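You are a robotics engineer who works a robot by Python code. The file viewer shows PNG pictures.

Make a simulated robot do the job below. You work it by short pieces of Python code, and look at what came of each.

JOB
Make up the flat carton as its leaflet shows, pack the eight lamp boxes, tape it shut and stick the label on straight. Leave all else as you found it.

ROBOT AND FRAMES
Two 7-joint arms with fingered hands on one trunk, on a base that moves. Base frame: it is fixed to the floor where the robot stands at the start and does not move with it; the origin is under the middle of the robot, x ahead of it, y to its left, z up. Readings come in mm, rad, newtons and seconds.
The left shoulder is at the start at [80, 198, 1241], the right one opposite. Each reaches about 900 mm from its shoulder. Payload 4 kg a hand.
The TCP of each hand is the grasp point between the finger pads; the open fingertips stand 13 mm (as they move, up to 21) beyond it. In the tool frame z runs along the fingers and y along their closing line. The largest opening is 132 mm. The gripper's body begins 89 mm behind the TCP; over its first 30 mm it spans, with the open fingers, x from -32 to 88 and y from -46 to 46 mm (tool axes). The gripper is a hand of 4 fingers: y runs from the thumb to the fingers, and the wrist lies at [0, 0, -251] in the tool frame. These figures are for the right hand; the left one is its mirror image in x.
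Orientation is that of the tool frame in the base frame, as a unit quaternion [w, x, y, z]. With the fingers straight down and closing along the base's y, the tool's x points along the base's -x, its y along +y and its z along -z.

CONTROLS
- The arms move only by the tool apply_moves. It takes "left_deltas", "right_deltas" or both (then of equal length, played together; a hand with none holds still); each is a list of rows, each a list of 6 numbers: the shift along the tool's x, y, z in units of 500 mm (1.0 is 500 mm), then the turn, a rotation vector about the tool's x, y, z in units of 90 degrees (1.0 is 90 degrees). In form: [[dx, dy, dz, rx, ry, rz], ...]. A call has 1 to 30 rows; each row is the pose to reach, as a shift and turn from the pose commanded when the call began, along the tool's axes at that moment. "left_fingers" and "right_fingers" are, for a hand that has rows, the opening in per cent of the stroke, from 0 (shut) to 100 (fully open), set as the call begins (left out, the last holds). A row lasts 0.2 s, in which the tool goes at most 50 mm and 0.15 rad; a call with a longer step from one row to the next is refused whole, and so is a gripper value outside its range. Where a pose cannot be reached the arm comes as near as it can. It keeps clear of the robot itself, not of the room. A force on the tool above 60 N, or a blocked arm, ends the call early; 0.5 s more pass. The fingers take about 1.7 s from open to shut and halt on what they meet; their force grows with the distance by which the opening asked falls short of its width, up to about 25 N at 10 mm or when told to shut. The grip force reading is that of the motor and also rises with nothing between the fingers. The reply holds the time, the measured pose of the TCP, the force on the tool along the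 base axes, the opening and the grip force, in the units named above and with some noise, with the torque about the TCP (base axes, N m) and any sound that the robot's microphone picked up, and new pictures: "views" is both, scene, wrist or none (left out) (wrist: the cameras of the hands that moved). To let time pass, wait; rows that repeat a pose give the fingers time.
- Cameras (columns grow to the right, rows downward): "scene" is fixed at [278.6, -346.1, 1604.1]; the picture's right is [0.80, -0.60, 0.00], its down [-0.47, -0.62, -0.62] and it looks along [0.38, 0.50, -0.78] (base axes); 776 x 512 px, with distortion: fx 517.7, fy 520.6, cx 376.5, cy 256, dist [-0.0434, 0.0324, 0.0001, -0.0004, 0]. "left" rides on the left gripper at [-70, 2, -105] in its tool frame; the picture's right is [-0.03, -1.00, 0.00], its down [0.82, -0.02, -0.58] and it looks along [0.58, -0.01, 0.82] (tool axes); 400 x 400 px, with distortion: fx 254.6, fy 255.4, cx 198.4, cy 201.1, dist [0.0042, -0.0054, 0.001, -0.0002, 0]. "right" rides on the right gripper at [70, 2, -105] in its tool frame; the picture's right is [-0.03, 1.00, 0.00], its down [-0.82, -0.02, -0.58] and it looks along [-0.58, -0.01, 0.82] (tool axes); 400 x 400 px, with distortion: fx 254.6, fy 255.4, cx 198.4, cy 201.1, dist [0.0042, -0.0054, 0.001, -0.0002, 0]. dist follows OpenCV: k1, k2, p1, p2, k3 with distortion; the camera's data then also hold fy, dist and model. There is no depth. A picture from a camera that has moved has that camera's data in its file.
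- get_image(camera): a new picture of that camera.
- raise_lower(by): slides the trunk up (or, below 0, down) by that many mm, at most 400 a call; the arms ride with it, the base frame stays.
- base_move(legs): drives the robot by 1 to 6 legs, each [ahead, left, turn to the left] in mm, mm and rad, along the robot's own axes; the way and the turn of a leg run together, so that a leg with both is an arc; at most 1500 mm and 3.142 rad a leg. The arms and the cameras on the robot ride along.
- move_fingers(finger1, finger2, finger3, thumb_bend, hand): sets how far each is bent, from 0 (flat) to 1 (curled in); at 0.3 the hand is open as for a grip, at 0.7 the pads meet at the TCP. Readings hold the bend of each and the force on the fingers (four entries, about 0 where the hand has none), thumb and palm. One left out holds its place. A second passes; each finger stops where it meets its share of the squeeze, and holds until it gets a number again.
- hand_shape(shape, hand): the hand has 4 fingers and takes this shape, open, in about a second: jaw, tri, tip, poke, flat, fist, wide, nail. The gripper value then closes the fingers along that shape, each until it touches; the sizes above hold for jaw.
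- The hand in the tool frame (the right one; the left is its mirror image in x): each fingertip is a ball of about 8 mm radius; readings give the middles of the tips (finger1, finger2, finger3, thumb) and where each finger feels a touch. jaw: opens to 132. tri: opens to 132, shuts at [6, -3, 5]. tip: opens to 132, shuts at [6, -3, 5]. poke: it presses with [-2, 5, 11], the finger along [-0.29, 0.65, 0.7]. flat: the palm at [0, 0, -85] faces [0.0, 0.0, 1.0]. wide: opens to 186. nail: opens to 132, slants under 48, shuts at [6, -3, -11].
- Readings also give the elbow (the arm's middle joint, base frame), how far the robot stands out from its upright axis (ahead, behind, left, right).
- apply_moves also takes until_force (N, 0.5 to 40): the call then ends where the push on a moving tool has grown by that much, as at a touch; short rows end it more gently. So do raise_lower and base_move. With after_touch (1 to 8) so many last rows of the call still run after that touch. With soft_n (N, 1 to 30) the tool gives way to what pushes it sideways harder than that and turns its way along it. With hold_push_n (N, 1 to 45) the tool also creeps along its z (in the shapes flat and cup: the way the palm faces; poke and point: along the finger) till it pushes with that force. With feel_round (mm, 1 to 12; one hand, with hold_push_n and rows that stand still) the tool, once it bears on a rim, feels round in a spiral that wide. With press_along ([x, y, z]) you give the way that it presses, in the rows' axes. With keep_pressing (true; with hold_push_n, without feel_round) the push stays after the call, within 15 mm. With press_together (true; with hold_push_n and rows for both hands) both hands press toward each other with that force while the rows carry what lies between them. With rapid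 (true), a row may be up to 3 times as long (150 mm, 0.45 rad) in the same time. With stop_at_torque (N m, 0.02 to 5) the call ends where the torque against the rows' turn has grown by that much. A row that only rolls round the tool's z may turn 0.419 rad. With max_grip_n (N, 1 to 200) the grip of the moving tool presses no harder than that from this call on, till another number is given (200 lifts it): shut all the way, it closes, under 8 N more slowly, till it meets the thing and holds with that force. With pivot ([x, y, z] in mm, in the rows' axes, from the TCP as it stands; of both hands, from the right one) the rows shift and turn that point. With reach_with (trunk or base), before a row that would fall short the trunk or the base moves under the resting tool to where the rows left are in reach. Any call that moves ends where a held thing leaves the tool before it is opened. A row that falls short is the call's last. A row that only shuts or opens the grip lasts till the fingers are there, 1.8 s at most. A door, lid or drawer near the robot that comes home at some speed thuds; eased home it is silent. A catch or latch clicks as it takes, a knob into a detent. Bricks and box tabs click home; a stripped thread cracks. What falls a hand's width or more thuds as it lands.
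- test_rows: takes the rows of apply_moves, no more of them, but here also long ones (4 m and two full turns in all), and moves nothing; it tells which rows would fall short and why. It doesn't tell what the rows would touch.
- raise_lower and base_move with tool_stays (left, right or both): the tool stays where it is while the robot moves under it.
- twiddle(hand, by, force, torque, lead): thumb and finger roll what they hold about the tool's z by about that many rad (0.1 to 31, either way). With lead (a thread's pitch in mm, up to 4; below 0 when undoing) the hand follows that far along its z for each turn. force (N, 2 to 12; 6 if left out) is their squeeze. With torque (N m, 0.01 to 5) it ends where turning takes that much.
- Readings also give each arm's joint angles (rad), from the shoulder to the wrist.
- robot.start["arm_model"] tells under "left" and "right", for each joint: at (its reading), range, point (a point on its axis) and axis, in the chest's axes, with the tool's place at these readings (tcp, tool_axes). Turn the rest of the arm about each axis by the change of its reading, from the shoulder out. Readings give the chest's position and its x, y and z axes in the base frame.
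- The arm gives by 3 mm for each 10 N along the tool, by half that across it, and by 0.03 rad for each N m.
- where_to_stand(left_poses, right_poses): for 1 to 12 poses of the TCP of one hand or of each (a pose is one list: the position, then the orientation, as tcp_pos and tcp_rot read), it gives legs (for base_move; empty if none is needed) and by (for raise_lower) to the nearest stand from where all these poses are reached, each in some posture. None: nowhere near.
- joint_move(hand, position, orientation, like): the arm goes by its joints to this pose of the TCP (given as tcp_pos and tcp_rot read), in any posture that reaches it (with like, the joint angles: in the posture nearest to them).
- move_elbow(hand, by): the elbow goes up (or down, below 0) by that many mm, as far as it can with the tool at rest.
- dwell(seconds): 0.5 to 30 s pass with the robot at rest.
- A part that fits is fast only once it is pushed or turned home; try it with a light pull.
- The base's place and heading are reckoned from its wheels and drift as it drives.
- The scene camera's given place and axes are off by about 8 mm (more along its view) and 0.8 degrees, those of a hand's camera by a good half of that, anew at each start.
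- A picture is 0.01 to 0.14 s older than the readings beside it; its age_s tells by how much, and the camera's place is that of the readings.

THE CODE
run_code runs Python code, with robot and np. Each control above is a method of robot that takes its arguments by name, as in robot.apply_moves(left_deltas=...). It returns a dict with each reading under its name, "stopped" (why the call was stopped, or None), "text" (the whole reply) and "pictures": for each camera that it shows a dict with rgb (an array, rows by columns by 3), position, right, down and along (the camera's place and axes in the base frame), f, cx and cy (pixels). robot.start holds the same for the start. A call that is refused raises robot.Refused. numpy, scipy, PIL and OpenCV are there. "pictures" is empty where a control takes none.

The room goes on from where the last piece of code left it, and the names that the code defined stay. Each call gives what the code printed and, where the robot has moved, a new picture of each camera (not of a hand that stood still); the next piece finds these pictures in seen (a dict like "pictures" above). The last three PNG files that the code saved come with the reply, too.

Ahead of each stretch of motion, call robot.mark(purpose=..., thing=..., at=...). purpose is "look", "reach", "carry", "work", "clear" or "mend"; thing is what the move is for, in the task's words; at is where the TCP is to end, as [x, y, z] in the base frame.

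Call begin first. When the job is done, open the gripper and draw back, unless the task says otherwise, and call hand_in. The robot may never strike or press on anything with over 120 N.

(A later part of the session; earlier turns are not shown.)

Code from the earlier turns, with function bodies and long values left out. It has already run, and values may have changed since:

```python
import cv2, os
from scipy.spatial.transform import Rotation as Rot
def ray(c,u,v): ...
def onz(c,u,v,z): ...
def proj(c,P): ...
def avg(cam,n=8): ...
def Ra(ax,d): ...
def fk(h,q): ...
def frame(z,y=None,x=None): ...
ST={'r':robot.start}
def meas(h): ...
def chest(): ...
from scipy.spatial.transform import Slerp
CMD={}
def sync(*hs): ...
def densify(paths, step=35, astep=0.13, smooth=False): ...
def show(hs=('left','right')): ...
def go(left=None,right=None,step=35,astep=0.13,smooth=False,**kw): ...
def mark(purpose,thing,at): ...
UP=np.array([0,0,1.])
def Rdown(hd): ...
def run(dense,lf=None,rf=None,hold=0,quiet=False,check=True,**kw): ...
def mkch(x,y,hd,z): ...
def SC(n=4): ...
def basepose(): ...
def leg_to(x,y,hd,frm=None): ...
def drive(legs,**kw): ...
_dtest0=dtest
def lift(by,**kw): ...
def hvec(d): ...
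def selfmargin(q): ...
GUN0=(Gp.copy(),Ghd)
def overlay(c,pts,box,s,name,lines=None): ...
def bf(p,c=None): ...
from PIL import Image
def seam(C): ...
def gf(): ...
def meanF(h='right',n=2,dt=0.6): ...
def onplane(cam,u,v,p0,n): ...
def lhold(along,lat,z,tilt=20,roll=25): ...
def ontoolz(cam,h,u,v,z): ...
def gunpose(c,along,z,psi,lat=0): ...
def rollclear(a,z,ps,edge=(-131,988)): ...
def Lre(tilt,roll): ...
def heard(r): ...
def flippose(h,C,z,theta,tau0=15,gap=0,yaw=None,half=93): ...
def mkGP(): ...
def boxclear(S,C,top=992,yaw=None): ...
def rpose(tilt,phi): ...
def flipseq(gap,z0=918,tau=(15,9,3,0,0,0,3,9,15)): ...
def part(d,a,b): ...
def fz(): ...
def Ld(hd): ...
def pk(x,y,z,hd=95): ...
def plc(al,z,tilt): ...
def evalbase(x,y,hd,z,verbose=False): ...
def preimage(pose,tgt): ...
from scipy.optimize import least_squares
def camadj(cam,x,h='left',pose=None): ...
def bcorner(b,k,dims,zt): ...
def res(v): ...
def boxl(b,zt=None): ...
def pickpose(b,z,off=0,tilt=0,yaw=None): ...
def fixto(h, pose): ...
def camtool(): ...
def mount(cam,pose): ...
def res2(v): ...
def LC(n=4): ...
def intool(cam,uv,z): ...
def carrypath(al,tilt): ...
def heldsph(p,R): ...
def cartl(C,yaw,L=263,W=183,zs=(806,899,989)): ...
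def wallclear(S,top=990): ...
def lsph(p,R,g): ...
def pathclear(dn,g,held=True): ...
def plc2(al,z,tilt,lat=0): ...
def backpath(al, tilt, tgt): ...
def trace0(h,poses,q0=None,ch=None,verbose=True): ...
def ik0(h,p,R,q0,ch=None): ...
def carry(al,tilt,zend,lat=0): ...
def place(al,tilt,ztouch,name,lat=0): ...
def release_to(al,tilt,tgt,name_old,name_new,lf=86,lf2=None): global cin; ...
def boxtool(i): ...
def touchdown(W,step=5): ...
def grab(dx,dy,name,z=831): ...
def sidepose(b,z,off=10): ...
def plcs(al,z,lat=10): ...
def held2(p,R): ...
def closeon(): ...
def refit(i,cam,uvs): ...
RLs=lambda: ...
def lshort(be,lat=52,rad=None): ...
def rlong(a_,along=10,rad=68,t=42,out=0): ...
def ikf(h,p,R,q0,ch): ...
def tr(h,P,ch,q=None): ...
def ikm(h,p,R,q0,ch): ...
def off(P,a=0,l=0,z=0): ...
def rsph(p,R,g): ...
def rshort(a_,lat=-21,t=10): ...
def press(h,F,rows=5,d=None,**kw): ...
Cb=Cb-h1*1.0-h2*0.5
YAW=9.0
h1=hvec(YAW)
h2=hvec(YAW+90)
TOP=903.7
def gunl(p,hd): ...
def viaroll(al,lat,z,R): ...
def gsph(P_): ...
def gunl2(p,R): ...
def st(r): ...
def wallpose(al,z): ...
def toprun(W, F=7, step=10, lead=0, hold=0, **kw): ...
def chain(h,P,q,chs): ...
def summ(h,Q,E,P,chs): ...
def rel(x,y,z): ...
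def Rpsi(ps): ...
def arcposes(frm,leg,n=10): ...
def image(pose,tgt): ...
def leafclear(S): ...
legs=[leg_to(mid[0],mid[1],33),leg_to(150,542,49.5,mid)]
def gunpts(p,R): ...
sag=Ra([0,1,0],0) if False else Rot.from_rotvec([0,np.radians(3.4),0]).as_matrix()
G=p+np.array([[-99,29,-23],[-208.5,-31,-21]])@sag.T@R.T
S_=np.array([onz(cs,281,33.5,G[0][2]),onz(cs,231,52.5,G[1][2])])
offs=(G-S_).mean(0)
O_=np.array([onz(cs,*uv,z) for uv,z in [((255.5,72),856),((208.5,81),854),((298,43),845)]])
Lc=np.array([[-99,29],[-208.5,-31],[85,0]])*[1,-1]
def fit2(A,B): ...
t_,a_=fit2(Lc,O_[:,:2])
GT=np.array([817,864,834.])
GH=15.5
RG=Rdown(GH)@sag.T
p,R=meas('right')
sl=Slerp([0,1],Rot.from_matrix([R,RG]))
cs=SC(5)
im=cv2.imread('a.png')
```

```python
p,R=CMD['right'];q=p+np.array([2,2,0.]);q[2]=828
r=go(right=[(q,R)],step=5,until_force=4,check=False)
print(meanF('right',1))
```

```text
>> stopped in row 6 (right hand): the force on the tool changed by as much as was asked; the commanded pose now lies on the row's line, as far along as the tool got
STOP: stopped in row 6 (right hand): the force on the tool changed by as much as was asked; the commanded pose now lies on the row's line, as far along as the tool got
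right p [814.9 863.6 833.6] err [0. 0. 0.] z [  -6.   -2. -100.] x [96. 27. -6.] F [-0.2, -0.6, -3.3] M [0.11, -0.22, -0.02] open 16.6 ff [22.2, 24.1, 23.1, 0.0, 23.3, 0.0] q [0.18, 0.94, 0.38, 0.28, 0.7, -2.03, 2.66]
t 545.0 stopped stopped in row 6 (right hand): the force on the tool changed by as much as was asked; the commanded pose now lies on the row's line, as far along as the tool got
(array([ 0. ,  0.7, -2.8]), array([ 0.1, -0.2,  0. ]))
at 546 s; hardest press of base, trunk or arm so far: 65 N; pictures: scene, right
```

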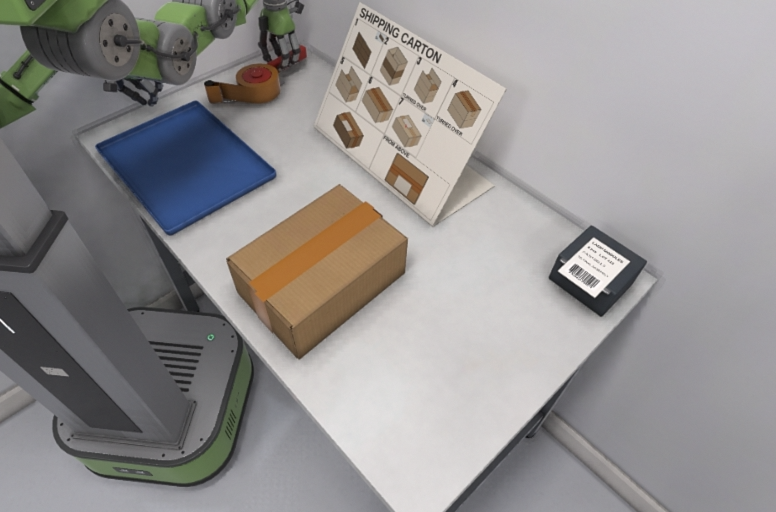

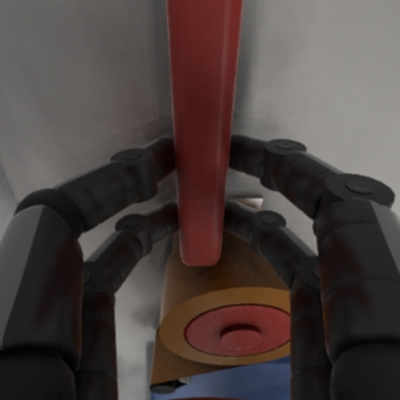

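```python
cs=SC(10)
def vert(ub,ut):
    B=onz(cs,*ub,800);o,d_=ray(cs,*ut);t=((B-o)[:2]@d_[:2])/(d_[:2]@d_[:2]);return B,o+d_*t
for ub,ut in [((548.5,277.5),(558.5,254)),((600.5,316),(615,295))]: print(vert(ub,ut))
LBpx=[(593,236.5),(630,261),(594.5,297.5),(557.5,270.5)]
for z in (865,875,885,895):
    P=np.array([onz(cs,*uv,z) for uv in LBpx]);d_=(P[0]-P[3])+(P[1]-P[2]);e_=(P[0]-P[1])+(P[3]-P[2])
    print(z,np.round(P[:,:2]).tolist(),'len %.1f wid %.1f hd %.1f %.1f'%(np.linalg.norm(d_)/2,np.linalg.norm(e_)/2,np.degrees(np.arctan2(d_[1],d_[0])),np.degrees(np.arctan2(e_[1],e_[0]))))
    print('   top front',np.round(onz(cs,558.5,254,z)),np.round(onz(cs,615,295,z)),'bar',np.round(onz(cs,560,260,z-2)),np.round(onz(cs,608,293.5,z-2)))
P=np.array([onz(cs,*uv,904) for uv in [(226.5,258.5),(339,184),(407.5,238),(291,327)]]);print(np.round(P),P.mean(0),Cb)
```

```text
(array([895.1, -78.8, 800. ]), array([894.8, -78.2, 871.6]))
(array([ 905.7, -195.2,  800. ]), array([ 906.1, -196.7,  869.1]))
865 [[987.0, -87.0], [994.0, -166.0], [876.0, -178.0], [870.0, -100.0]] len 118.0 wid 78.5 hd 6.0 95.2
   top front [900. -76. 865.] [ 910. -196.  865.] bar [894. -86. 863.] [ 904. -186.  863.]
875 [[977.0, -90.0], [984.0, -168.0], [868.0, -180.0], [862.0, -103.0]] len 116.4 wid 77.5 hd 6.0 95.2
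   top front [892. -79. 875.] [ 901. -198.  875.] bar [885. -90. 873.] [ 895. -188.  873.]
885 [[967.0, -94.0], [975.0, -171.0], [860.0, -182.0], [853.0, -107.0]] len 114.8 wid 76.4 hd 6.0 95.2
   top front [883. -83. 885.] [ 892. -200.  885.] bar [877. -93. 883.] [ 887. -190.  883.]
895 [[958.0, -98.0], [965.0, -173.0], [852.0, -184.0], [845.0, -110.0]] len 113.2 wid 75.3 hd 6.0 95.2
   top front [875. -87. 895.] [ 884. -202.  895.] bar [868. -97. 893.] [ 878. -193.  893.]
[[399. 246. 904.]
 [658. 282. 904.]
 [678.  95. 904.]
 [418.  63. 904.]] [538.5 171.3 904. ] [534.4 184.8   0. ]
at 546 s; hardest press of base, trunk or arm so far: 65 N; pictures: none, as the robot has not moved
```

```python
def rpinch(hd,pitch):
    z=hvec(hd)*np.cos(np.radians(pitch))-UP*np.sin(np.radians(pitch));return frame(z,y=UP)
PICK=(np.array([865,-130,872.]),rpinch(7,9))
PRE=(PICK[0]-PICK[1][:,2]*70+UP*10,PICK[1])
LAY=(Cb+h1*-54+h2*-45+UP*943,rpinch(YAW,22))
def lpin(al,lat,z,tilt=30,az=35):
    # fingers lean back toward the near left; the tips' pair line lies across the label
    zz=hvec(YAW-az)*np.sin(np.radians(tilt))-UP*np.cos(np.radians(tilt));R=frame(zz,x=-h2)
    return (Cb+h1*al+h2*lat+UP*z-R@np.array([0,0,5.]),R)
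PIN=lpin(48,-45,916)
def best(h,P,ch,seeds):
    out=[]
    for q0 in seeds:
        q,e=ikf(h,*P,q0,ch)
        if e<1: out.append(q)
    return out
def desc(h,q,ch):
    pts=fk(h,q)[2]@ch[1].T+ch[0];return 'q %s m %.2f elb %s'%(np.round(q*100).astype(int),selfmargin(q),np.round(pts[3]))
for stn in [(60,200,5,1221),(70,230,5,1221),(70,200,0,1180),(60,230,5,1150),(80,150,-5,1180),(80,100,0,1221),(70,260,10,1180)]:
    ch=mkch(*stn);o=best('right',PICK,ch,[[0.4,0.6,0.4,0.5,2.2,-0.8,-0.8]])
    print('pick',stn,[desc('right',q,ch) for q in o])
for stn in [(-190,130,5,1221),(-190,130,5,1150),(-190,200,5,1180),(-170,240,5,1180),(-200,240,15,1180),(-170,260,0,1221),(-150,280,0,1180)]:
    ch=mkch(*stn);o=best('right',LAY,ch,[[0.2,0.,0.6,1.0,1.2,-0.6,0.]]);o2=best('left',PIN,ch,[[-0.4,0.6,0.6,0.5,0.8,-1.6,-1.9]])
    print('lay',stn,[desc('right',q,ch) for q in o],[desc('left',q,ch) for q in o2])
```

```text
pick (60, 200, 5, 1221) ['q [  44   27   54   69  151  -55 -129] m 0.85 elb [335. -56. 970.]']
pick (70, 230, 5, 1221) ['q [  50   29   52   70  155  -63 -129] m 0.87 elb [343. -38. 969.]']
pick (70, 200, 0, 1180) ['q [  33   21   71   66  135  -56 -110] m 0.80 elb [330. -60. 944.]']
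pick (60, 230, 5, 1150) ['q [ 50  23  74  68 132 -67 -99] m 0.81 elb [337. -38. 921.]']
pick (80, 150, -5, 1180) ['q [  13   14   85   56  128  -43 -109] m 0.74 elb [321. -94. 953.]']
pick (80, 100, 0, 1221) ['q [  14    7   81   61  137  -31 -124] m 0.66 elb [ 320. -120.  974.]']
pick (70, 260, 10, 1180) ['q [  68   24   63   74  146  -76 -110] m 0.74 elb [350. -13. 936.]']
lay (-190, 130, 5, 1221) ['q [ -33  -17   76  143   -4 -102   58] m 0.83 elb [ -7. -22. 936.]'] ['q [ -30   96   35   44   56 -148 -242] m 1.94 elb [ 174.  268. 1118.]']
lay (-190, 130, 5, 1150) ['q [ -33  -15   90  144    6 -123   58] m 0.86 elb [ 13. -13. 887.]'] ['q [ -30  102   43   43   62 -164 -234] m 2.00 elb [ 179.  267. 1079.]']
lay (-190, 200, 5, 1180) ['q [ -15  -27   90  150   21 -111   39] m 0.49 elb [-12.  30. 905.]'] ['q [ -41  119   19   36   49 -145 -232] m 2.25 elb [ 182.  300. 1121.]']
lay (-170, 240, 5, 1180) ['q [  -5  -37   93  158   33 -113   28] m 0.23 elb [-15.  58. 901.]'] ['q [ -48  113   26   38   46 -148 -223] m 2.23 elb [ 190.  320. 1113.]']
lay (-200, 240, 15, 1180) ['q [  18  -39   94  159   39 -113   23] m 0.20 elb [-17.  74. 901.]'] []
lay (-170, 260, 0, 1221) ['q [-10 -34  87 149  34 -98  19] m 0.26 elb [-31.  68. 936.]'] ['q [ -42   99   33   42   43 -144 -222] m 2.07 elb [ 194.  330. 1122.]']
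lay (-150, 280, 0, 1180) ['q [  -4  -40   95  159   44 -113   19] m 0.20 elb [-17.  84. 901.]'] ['q [ -46   93   47   45   47 -159 -212] m 2.03 elb [ 203.  340. 1087.]']
at 546 s; hardest press of base, trunk or arm so far: 65 N; pictures: none, as the robot has not moved
```

```python
HD=np.degrees(basepose()[2]);sync()
pR,RR_=CMD['right'];RC=(rel(575,-375,1005),frame(hvec(HD)*np.cos(np.radians(72))-UP*np.sin(np.radians(72)),x=hvec(HD+92)))
slR=Slerp([0,1],Rot.from_matrix([RR_,RC[1]]))
WR=[(pR+UP*50,RR_),(pR+UP*105+np.array([-8,-25,0]),slR(0.15).as_matrix()),RC]
pL,RL_=CMD['left'];WL=[(pL+UP*25,RL_),(pL+UP*55,RL_),(pL+UP*123,RL_)]
dn=densify({'left':WL,'right':WR},35,0.14,True);print(len(dn['left']),_dtest0(dn),RC[0])
q=tr('right',dn['right'][::4]+[RC],chest());qq=tr('left',[WL[-1]],chest())
print(min(leafclear(rsph(*P_,38)) for P_ in dn['right']))
def armsph(h,q,ch):
    pts=fk(h,q)[2]@ch[1].T+ch[0];return np.array([[*(pts[3]+(pts[5]-pts[3])*t),80 if t<0.3 else 60] for t in np.linspace(0,1,8)]+[[*(pts[1]+(pts[3]-pts[1])*t),80] for t in (0,.5)])
b0=basepose();mid=(75,380,np.radians(27));legs=[leg_to(75,380,27),leg_to(68,215,5,mid)]
for bp in arcposes(b0,legs[0],5)+arcposes(mid,legs[1],5):
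    Pr=image(RC,bp);Pl=image(WL[-1],bp);S=rsph(*Pr,38);S2=lsph(*Pl,9);ch=mkch(bp[0],bp[1],np.degrees(bp[2]),1221)
    print(np.round(bp[:2]),round(np.degrees(bp[2])),np.round(Pr[0]),np.round(Pl[0]),leafclear(S),boxclear(S,Cb,904),boxclear(S2,Cb,904),boxclear(armsph('right',q,ch),Cb,904),boxclear(armsph('left',qq,ch),Cb,904))
```

```text
18 True [ 809.6  744.6 1005. ]
right [383. 626. 869.] q [  18   94   48   24   75 -212  271] e 0 m 1.53 elb [ 591.  674. 1130.] wr [ 829.  868. 1120.]
right [370. 594. 948.] q [  19   66   93   34   91 -247  245] e 0 m 1.25 elb [ 565.  649. 1127.] wr [ 797.  837. 1199.]
right [365. 563. 977.] q [  23   46  108   58  102 -264  201] e 0 m 1.05 elb [ 548.  626. 1100.] wr [ 773.  794. 1226.]
right [361. 535. 996.] q [  29   32  112   82  119 -277  155] e 0 m 0.91 elb [ 541.  603. 1075.] wr [ 758.  744. 1241.]
right [ 359.  514. 1005.] q [  38   26  109  100  140 -286  108] e 0 m 0.85 elb [ 543.  581. 1056.] wr [ 757.  696. 1245.]
right [ 359.  510. 1005.] q [  40   25  109  102  143 -286   95] e 0 m 0.84 elb [ 544.  576. 1054.] wr [ 759.  685. 1244.]
left [ 35. 683. 991.] q [ -65  -37  166  102  100 -273    6] e 0 m 0.73 elb [ 160.  758. 1052.] wr [ 405.  812. 1230.]
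999
[142. 512.] 45 [ 813.  656. 1005.] [477. 803. 991.] 64 343 480 193 455
[129. 477.] 41 [ 810.  567. 1005.] [486. 741. 991.] 34 269 422 143 418
[114. 443.] 36 [ 799.  479. 1005.] [490. 678. 991.] 43 202 363 103 380
[ 96. 411.] 32 [ 782.  392. 1005.] [490. 615. 991.] 57 142 306 77 345
[ 75. 380.] 27 [ 758.  307. 1005.] [484. 552. 991.] 78 97 253 71 314
[ 79. 347.] 23 [ 754.  222. 1005.] [500. 487. 991.] 81 88 197 71 273
[ 80. 314.] 18 [ 743.  137. 1005.] [510. 421. 991.] 91 78 143 71 235
[ 78. 281.] 14 [ 726.   54. 1005.] [516. 355. 991.] 999 89 92 71 201
[ 74. 248.] 9 [ 703.  -28. 1005.] [516. 288. 991.] 999 142 66 83 174
[ 68. 215.] 5 [ 673. -108. 1005.] [512. 221. 991.] 999 205 65 115 155
at 546 s; hardest press of base, trunk or arm so far: 65 N; pictures: scene
```

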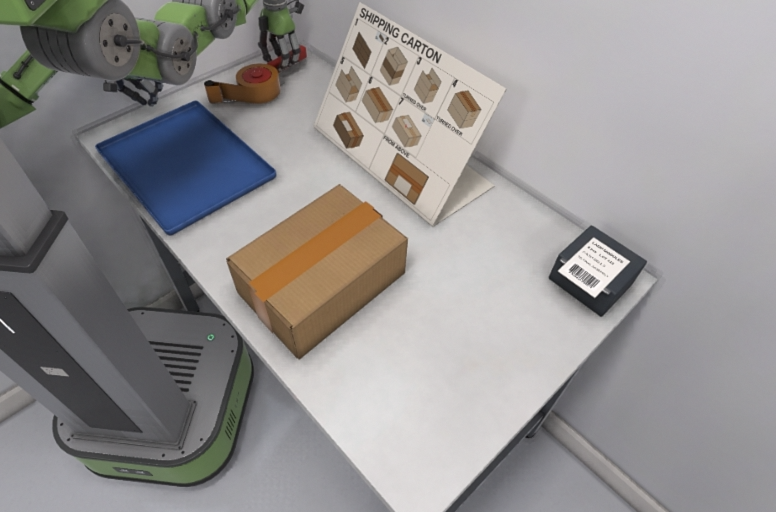

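```python
RC=(rel(548,-368,1016),frame(hvec(HD)*np.cos(np.radians(62))-UP*np.sin(np.radians(62)),x=hvec(HD+90)))
slR=Slerp([0,1],Rot.from_matrix([RR_,RC[1]]))
WR=[(pR+UP*50,RR_),(pR+UP*105+np.array([-12,-30,0]),slR(0.15).as_matrix()),RC];WL[-1]=(pL+UP*118,RL_)
dn=densify({'left':WL,'right':WR},35,0.14,True);assert _dtest0(dn)
mark('clear','tape gun',RC[0])
r=run({'right':[CMD['right']]},rf=45,check=False,hold=1);assert r['right_opening']>50
r=run(dn,check=False)
cs=SC(5);overlay(cs,None,(150,0,350,130),5,'a.png');
im=cv2.imread('a.png')
for u,v_ in [(255.5,72),(208.5,81),(298,43)]: cv2.circle(im,(int((u-150+.5)*5),int((v_+.5)*5)),5,(0,255,0),2)
cv2.imwrite('a.png',im)
q=np.array(r['right_joint angles']);qq=np.array(r['left_joint angles']);cle=[]
for bp in arcposes(b0,legs[0],5)+arcposes(mid,legs[1],5):
    Pr=image(meas('right'),bp);Pl=image(meas('left'),bp);S=rsph(*Pr,38);S2=lsph(*Pl,9);ch=mkch(bp[0],bp[1],np.degrees(bp[2]),chest()[0][2])
    cle.append([leafclear(S),boxclear(S,Cb,904),boxclear(S2,Cb,904),boxclear(armsph('right',q,ch),Cb,904),boxclear(armsph('left',qq,ch),Cb,904)])
print(np.min(cle,0))
if np.min(cle)>35:
    mark('reach','label',PICK[0])
    r=drive(legs);show()
```

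```text
right p [814.8 863.4 834.1] err [ 0.1 -0.1  0.4] z [  -5.   -1. -100.] x [96. 27. -6.] F [-0.8, 0.2, 0.3] M [0.04, 0.01, 0.01] open 59.4 ff [0.0, 0.0, 0.1, 0.1, 0.1, 0.1] q [0.19, 0.91, 0.41, 0.29, 0.7, -2.04, 2.67]
t 547.1 stopped None
left p [461.5 864.5 985.7] err [-0.8 -0.1 -0.2] z [ 23.  21. -95.] x [68. 66. 31.] F [-0.4, 0.5, 0.3] M [0.03, -0.01, 0.02] open 2.3 ff [0.0, 0.1, 0.0, 0.0, 0.1, 0.1] q [-0.66, -0.4, 1.68, 1.0, 0.95, -2.68, 0.02]
right p [ 785.7  727.3 1014.6] err [-1.1 -1.2 -1.4] z [ 31.  36. -88.] x [-76.  65.   0.] F [0.1, -0.2, -0.9] M [0.0, 0.04, 0.04] open 59.5 ff [0.1, 0.0, 0.0, 0.1, 0.0, 0.0] q [0.45, -0.07, 1.32, 1.17, 1.26, -2.57, 0.73]
t 551.9 stopped None
[ 65  77  60  49 155]
base 66 209 4.9 [66.1, 210.1, 0.085] None [600.0, 275.0, 315.0, 429.0]
left p [508.6 214.3 986.6] err [0. 0. 0.] z [ 31.  -1. -95.] x [95. -1. 31.] F [0.1, 0.0, -0.2] M [0.01, 0.0, -0.01] open 2.3 ff [0.1, 0.0, 0.1, 0.0, 0.1, 0.0] q [-0.65, -0.4, 1.68, 1.0, 0.95, -2.68, 0.02]
right p [ 641.3 -109.9 1015.8] err [0. 0. 0.] z [ 47.   4. -88.] x [ -8. 100.  -0.] F [-0.4, 0.7, 0.2] M [-0.01, 0.01, 0.02] open 59.5 ff [0.0, 0.0, 0.0, 0.1, 0.0, 0.1] q [0.45, -0.07, 1.32, 1.17, 1.26, -2.57, 0.73]
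t 555.3 stopped None
at 555 s; hardest press of base, trunk or arm so far: 65 N; pictures: scene, right, left, a.png
```

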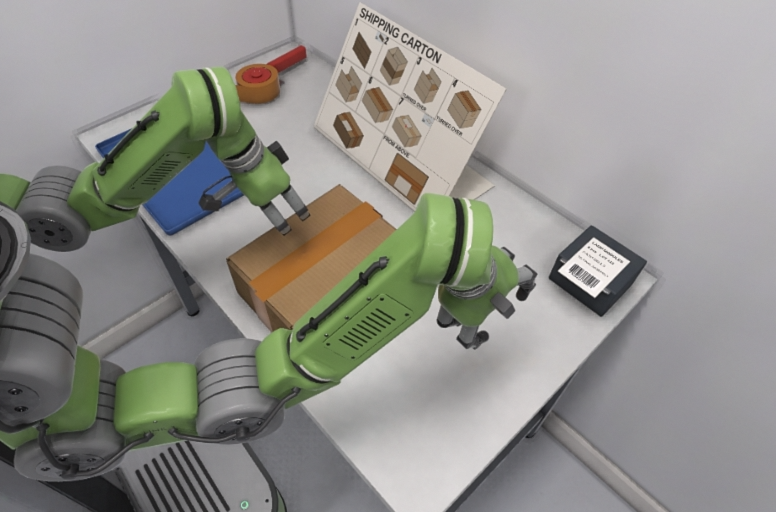

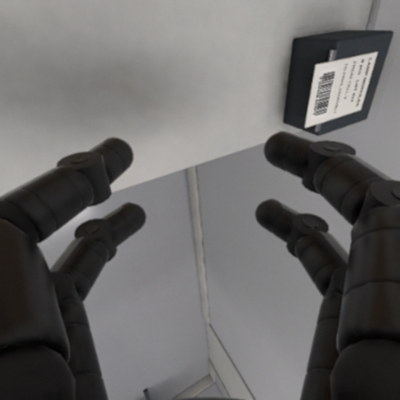

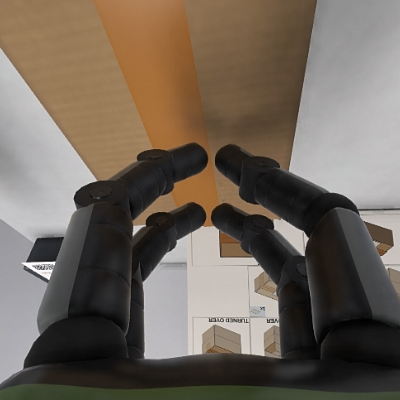

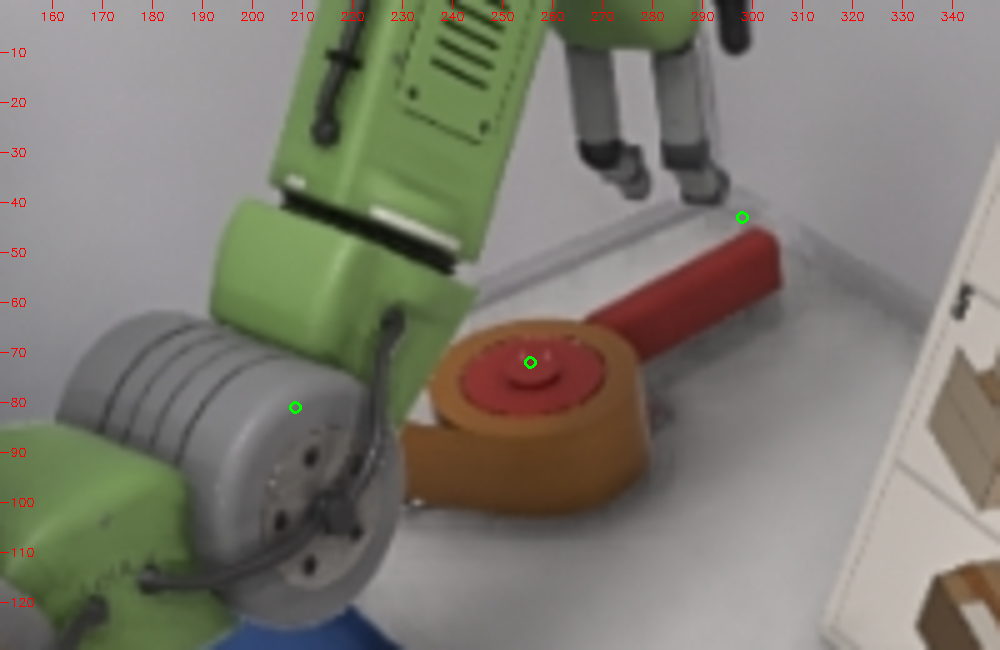

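```python
cr=avg('right',8);overlay(cr,None,(275,20,400,145),8,'b.png');
cl=LC(6);overlay(cl,None,(0,0,400,400),2.5,'a.png',cartl(Cb,YAW,266,186,(800,903,904))+[np.array([Cb+h1*a_+h2*l_+UP*TOP for a_ in np.linspace(-133,133,12)]) for l_ in (-24,24)]);
```

```text
at 555 s; hardest press of base, trunk or arm so far: 65 N; pictures: b.png, a.png
```

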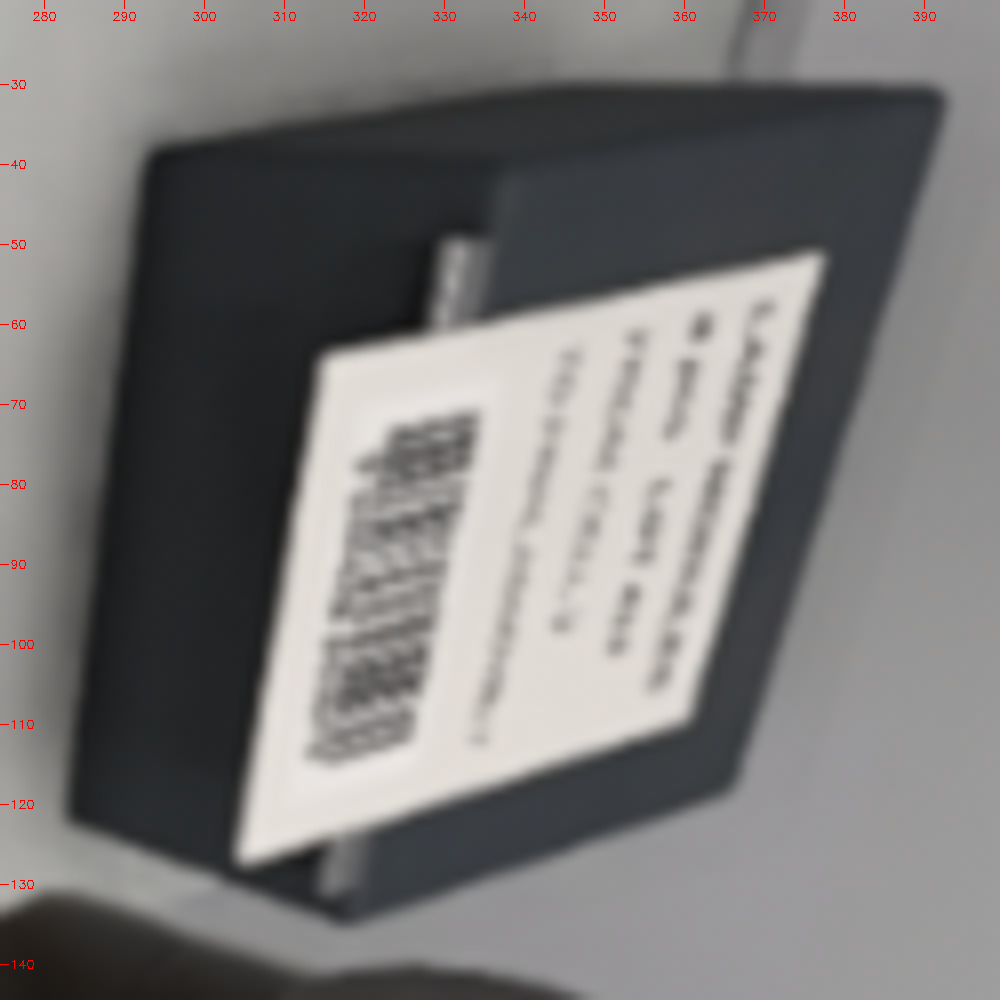

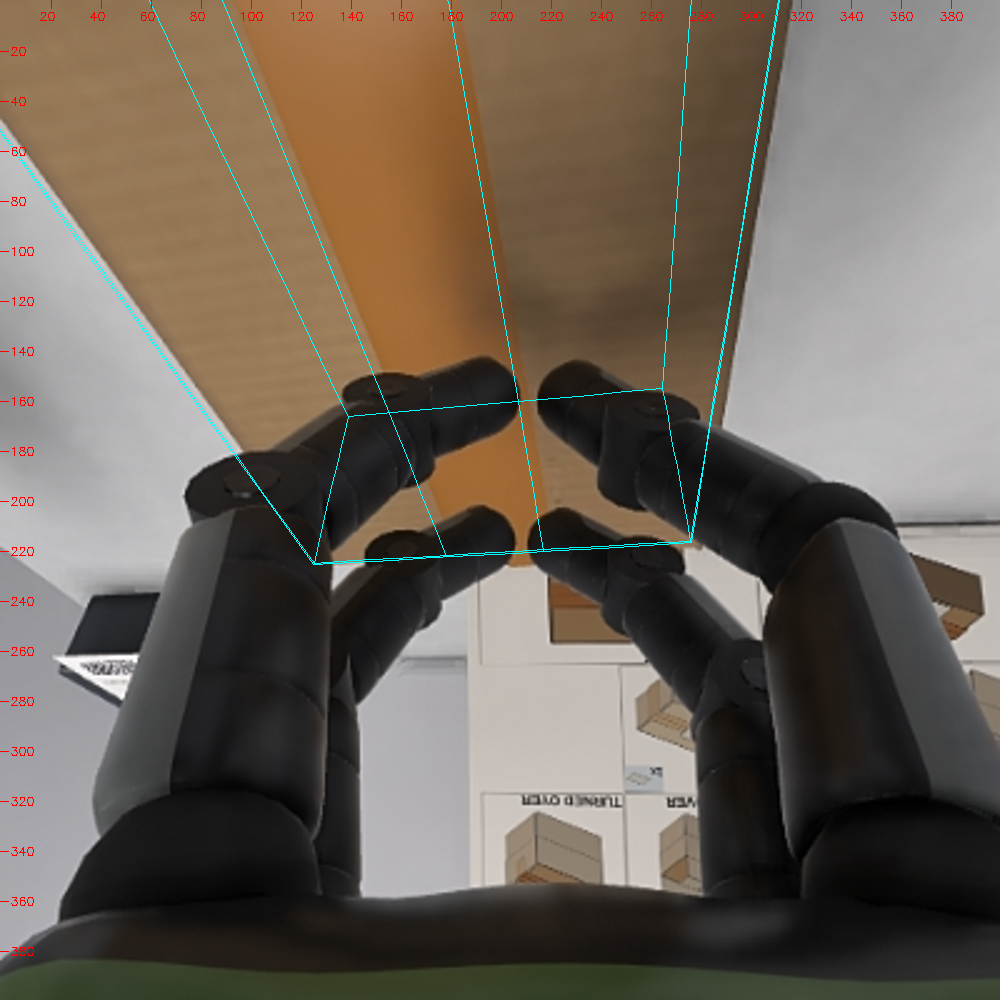

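```python
LBr=[(377.7,50.5),(360.8,109.3),(303.7,128),(314.5,63.5)]
for z in (868,872,876):
    P=np.array([onz(cr,*uv,z) for uv in LBr]);d_=(P[0]-P[3])+(P[1]-P[2]);e_=(P[0]-P[1])+(P[3]-P[2])
    print(z,np.round(P[:,:2],1).tolist(),'len %.1f wid %.1f hd %.1f %.1f'%(np.linalg.norm(d_)/2,np.linalg.norm(e_)/2,np.degrees(np.arctan2(d_[1],d_[0])),np.degrees(np.arctan2(e_[1],e_[0]))))
print('bar',onz(cr,329.5,49.5,871),onz(cr,314,131,871),'body',onz(cr,337,40.5,871),onz(cr,318,135,871),'foot',onz(cr,292.7,38,800),onz(cr,282.5,122,800))
print('L cam corner',onz(cl,20,263,872))
for k,(uv,z) in dict(tr0=((96,1),904),tr1=((148,133),904),tl0=((186,1),904),tl1=((207,148),904),r0=((1,48),903),r1=((96,179),903),l0=((316,1),903),l1=((289,169),903),far=((208,226),904),far2=((135,224.5),904)).items(): print(k,np.round(bf(onz(cl,*uv,z),Cb),1))
```

```text
868 [[995.0, -52.2], [1006.9, -130.7], [888.5, -147.3], [876.9, -67.9]] len 119.3 wid 79.8 hd 7.8 98.5
872 [[988.3, -52.0], [999.9, -129.3], [883.5, -145.6], [872.1, -67.5]] len 117.3 wid 78.5 hd 7.8 98.5
876 [[981.5, -51.9], [993.0, -127.9], [878.6, -143.9], [867.4, -67.2]] len 115.4 wid 77.2 hd 7.8 98.5
bar [893.  -52.9 871. ] [ 908.  -152.8  871. ] body [901.8 -43.5 871. ] [ 919.5 -160.   871. ] foot [901.6 -43.2 800. ] [ 917.6 -160.3  800. ]
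L cam corner [ 890.9 -152.9  872. ]
tr0 [-90.8 -20.3 904. ]
tr1 [ -2.7 -19.3 904. ]
tl0 [-83.8  27.6 904. ]
tl1 [ 19.  26. 904.]
r0 [-76.9 -90.8 903. ]
r1 [ 45.9 -89.1 903. ]
l0 [-73.7  95.8 903. ]
l1 [ 54.6  98.  903. ]
far [145.5  11.5 904. ]
far2 [132.1 -79.5 904. ]
at 555 s; hardest press of base, trunk or arm so far: 65 N; pictures: none, as the robot has not moved
```

```python
Cb=Cb+h2*3.3+h1*3;c=Cb.copy()
LE=np.array([877.8,-107.5,872.]);LHD=8.0
Rp_=rpinch(LHD,9);PICK=(LE+hvec(LHD)*4.5+UP*0.8,Rp_);PRE=(PICK[0]-Rp_[:,2]*52+UP*2,Rp_)
p,R=CMD['right'];sl=Slerp([0,1],Rot.from_matrix([R,Rp_]))
WR=[(np.array([745,-118,935.]),sl(0.6).as_matrix()),PRE]
dn=densify({'right':WR},30,0.11,True);print(len(dn['right']),_dtest0(dn))
q=np.array(ST['r']['right_joint angles'])
for P_ in dn['right']+[PICK]:
    q,e=ikf('right',*P_,q,chest());A=armsph('right',q,chest());S=rsph(*P_,23)
    print(np.round(P_[0]),desc('right',q,chest()),boxclear(A,Cb,904),round((A[:,2]-A[:,3]).min()-800),round((S[:,2]-S[:,3]).min()-800))
```

```text
9 True
[ 658. -113. 1001.] q [  47   -7  117  131  115 -236   56] m 0.51 elb [ 304.  -39. 1006.] 112 126 173
[ 676. -115.  986.] q [  48   -8  104  140  105 -214   41] m 0.51 elb [296. -38. 985.] 107 105 156
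[ 696. -116.  971.] q [  49   -8   93  146   98 -192   26] m 0.50 elb [287. -36. 967.] 104 87 139
[ 716. -117.  956.] q [  50   -7   83  148   93 -170   11] m 0.51 elb [279. -33. 953.] 99 73 123
[ 736. -118.  941.] q [  50   -6   73  147   90 -148   -3] m 0.52 elb [273. -31. 941.] 95 61 108
[ 758. -118.  926.] q [  50   -3   64  144   90 -126  -19] m 0.55 elb [271. -30. 933.] 88 53 92
[ 781. -117.  912.] q [  49    2   53  138   94 -104  -37] m 0.60 elb [274. -30. 927.] 81 47 74
[ 806. -116.  897.] q [ 48  10  42 129 104 -84 -60] m 0.69 elb [283. -32. 923.] 75 43 54
[ 831. -114.  883.] q [ 46  23  26 119 126 -67 -93] m 0.81 elb [300. -36. 923.] 70 43 34
[ 882. -107.  873.] q [  41   45   14   99  137  -57 -112] m 1.04 elb [347. -44. 947.] 63 52 24
at 555 s; hardest press of base, trunk or arm so far: 65 N; pictures: scene
```

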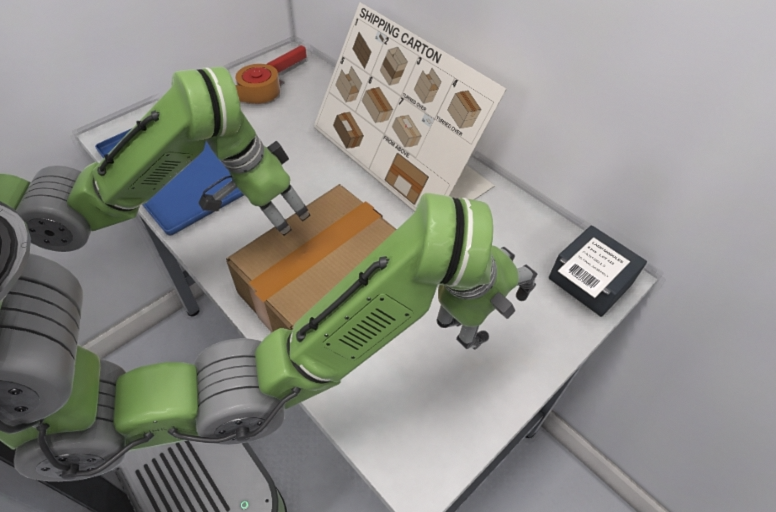

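```python
mark('reach','label',PICK[0])
r=run(dn,rf=22,check=False);print(r['right_elbow'],r['right_fingertips'])
cr=avg('right',8)
def labl(c0,hd,z=None):
    a1=hvec(hd);a2=hvec(hd+90);Q=[c0+a2*39,c0+a2*39+a1*117,c0-a2*39+a1*117,c0-a2*39,c0+a2*39]
    return np.concatenate([np.linspace(p_,q_,5) for p_,q_ in zip(Q[:-1],Q[1:])])
overlay(cr,None,(0,0,400,400),2.5,'b.png',[labl(LE,LHD)]);
cs=SC(6);overlay(cs,None,(470,210,660,370),5.3,'a.png');
```

```text
right p [ 834.9 -114.7  881.5] err [ 3.5 -0.7 -1.4] z [ 98.  14. -16.] x [-14.  99.   0.] F [0.2, -0.7, 0.0] M [0.03, 0.01, -0.01] open 27.8 ff [0.0, 0.0, 0.0, 0.0, 0.0, 0.0] q [0.46, 0.25, 0.23, 1.21, 1.26, -0.68, -0.92]
t 557.5 stopped None
[299.5, -37.9, 923.2] [[18.2, 21.9, 5.0], [-18.8, 22.3, 5.3], [-18.0, -22.4, 4.8], [17.7, -21.9, 5.6]]
at 557 s; hardest press of base, trunk or arm so far: 65 N; pictures: scene, right, b.png, a.png
```

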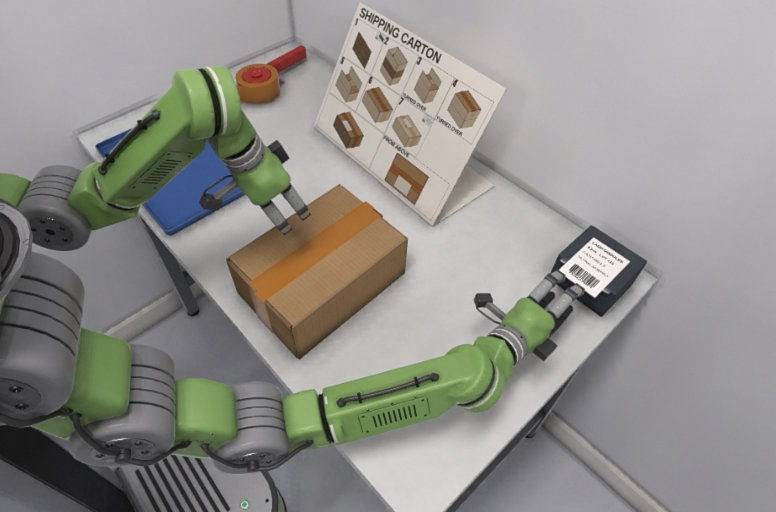

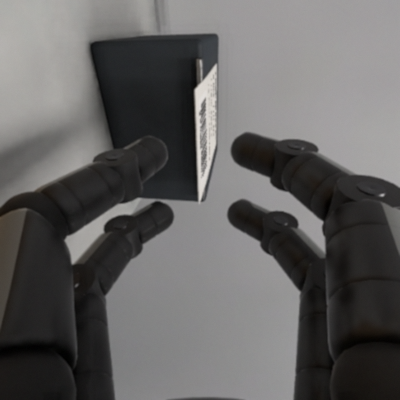

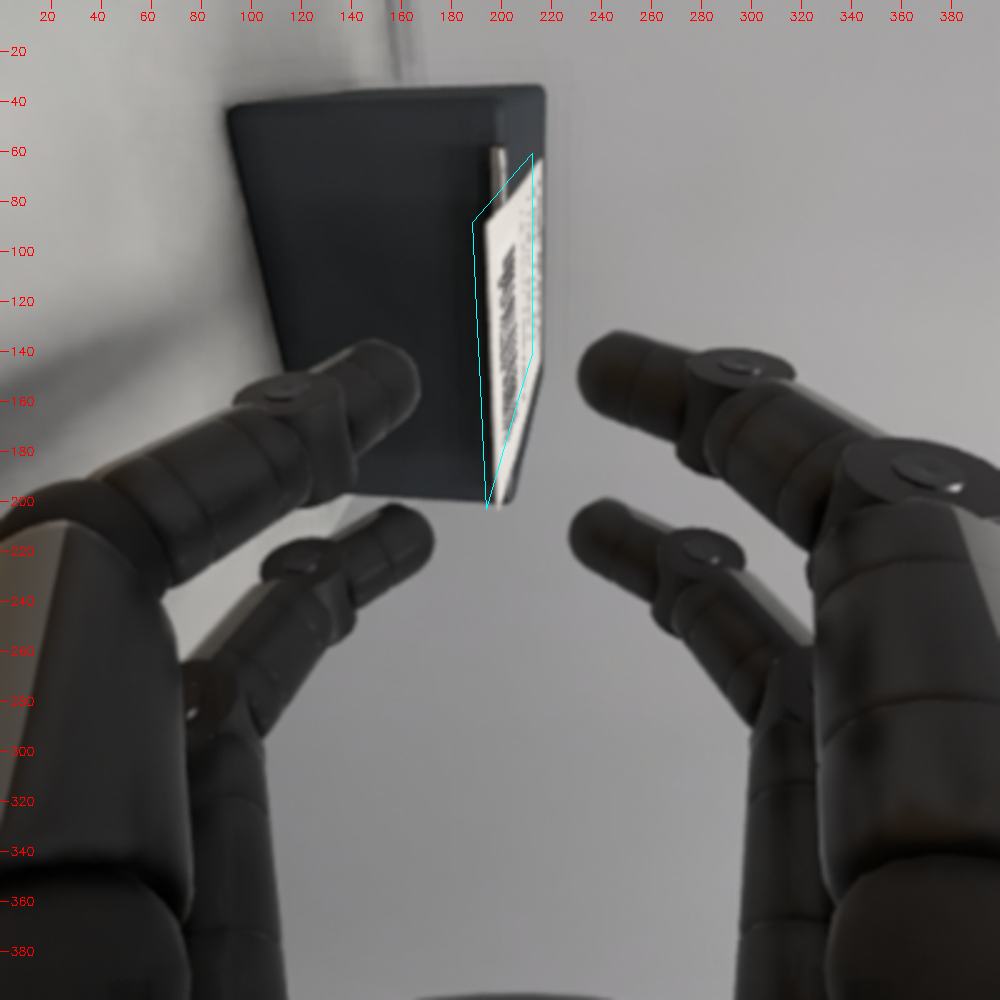

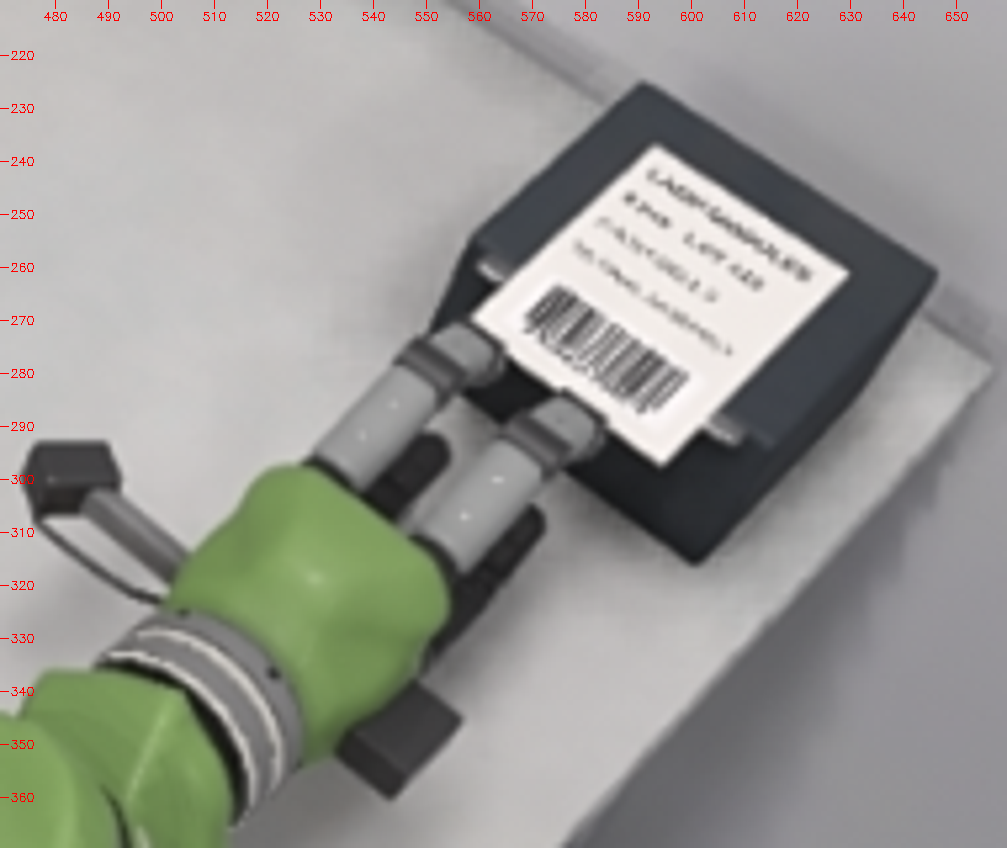

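```python
obs=np.array([(216,62.5),(216,141),(199,203.5),(194,89)])
def lcorn(x):
    c0=x[:3];a1=hvec(x[3]);a2=hvec(x[3]+90);Lb=x[4];Wb=Lb*78/117
    return np.array([c0+a2*Wb/2+a1*Lb,c0-a2*Wb/2+a1*Lb,c0-a2*Wb/2,c0+a2*Wb/2])
old={868:[[995.0,-52.2],[1006.9,-130.7],[888.5,-147.3],[876.9,-67.9]],876:[[981.5,-51.9],[993.0,-127.9],[878.6,-143.9],[867.4,-67.2]]}
def f(x):
    P=lcorn(x);t=(x[2]-868)/8;O=np.array(old[868])*(1-t)+np.array(old[876])*t
    return np.r_[(proj(cr,P)-obs).ravel(),(P[:,:2]-O).ravel()/3]
s_=least_squares(f,[*LE,8,117]);print(np.round(s_.x,1),np.round(f(s_.x),1))
p,R=meas('right');print(np.round((lcorn(s_.x)-p)@R,1))
print('tips px',np.round(proj(cr,p+np.array(ST['r']['right_fingertips'])@R.T),1))
```

```text
[ 874.2 -106.5  876.     7.9  113.4] [ 0.1 -1.  -0.7  0.8 -0.5 -0.1  0.6  0.1 -0.1 -0.5 -0.4 -0.1  0.3 -0.   0.5 -0.6]
[[ 40.3  18.8 152.5]
 [-35.3  19.  152.4]
 [-35.1   1.   40.4]
 [ 40.5   0.8  40.5]]
tips px [[239.7 154.5]
 [235.9 215.5]
 [155.8 216.6]
 [148.  157.1]]
at 557 s; hardest press of base, trunk or arm so far: 65 N; pictures: none, as the robot has not moved
```

```python
R=CMD['right'][1];p=meas('right')[0];CMD['right']=(p,R)
q=p+R@np.array([1.8,0.2,45.2]);mark('reach','label',q)
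r=go(right=[(q,R)],step=12,check=False)
cr=avg('right',4);Image.fromarray(cr['rgb'][60:300,100:300]).resize((800,960),Image.BICUBIC).save('a.png')
if r['ok'] and max(r['right_finger forces'])<1 and np.linalg.norm(r['right_contact_force'])<2.5:
    r=run({'right':[CMD['right']]},rf=0,max_grip_n=10,hold=1,check=False);print(r['right_fingertips'],r['right_touch'])
cr=avg('right',4);Image.fromarray(cr['rgb'][20:300,100:300]).resize((750,1050),Image.BICUBIC).save('b.png')
cs=SC(6);overlay(cs,None,(500,210,660,350),6,'c.png');
```

```text
right p [ 878.  -106.5  876.4] err [-0.9  0.2  1.8] z [ 98.  14. -16.] x [-14.  99.   1.] F [-0.4, -0.1, -0.2] M [0.03, -0.01, 0.0] open 27.8 ff [0.1, 0.0, 0.0, 0.0, 0.1, 0.1] q [0.41, 0.43, 0.14, 1.04, 1.33, -0.59, -1.06]
t 558.8 stopped None
right p [ 879.3 -104.7  877.7] err [0.4 2.  3.1] z [ 98.  14. -16.] x [-14.  99.   1.] F [3.1, -0.2, 0.5] M [0.07, 0.0, 0.04] open 0.0 ff [9.2, 8.1, 8.2, 0.1, 7.3, 0.0] q [0.41, 0.43, 0.14, 1.04, 1.33, -0.59, -1.06]
t 560.5 stopped None
[[18.7, 5.7, 4.7], [-17.9, 7.0, 3.9], [-17.7, -4.9, 5.4], [18.5, -4.8, 6.0]] [[18.5, 1.0, 5.3], [-18.3, 1.4, 5.0], [-18.3, 1.3, 4.9], [19.7, -0.4, 4.0]]
at 560 s; hardest press of base, trunk or arm so far: 65 N; pictures: scene, right, a.png, b.png, c.png
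```

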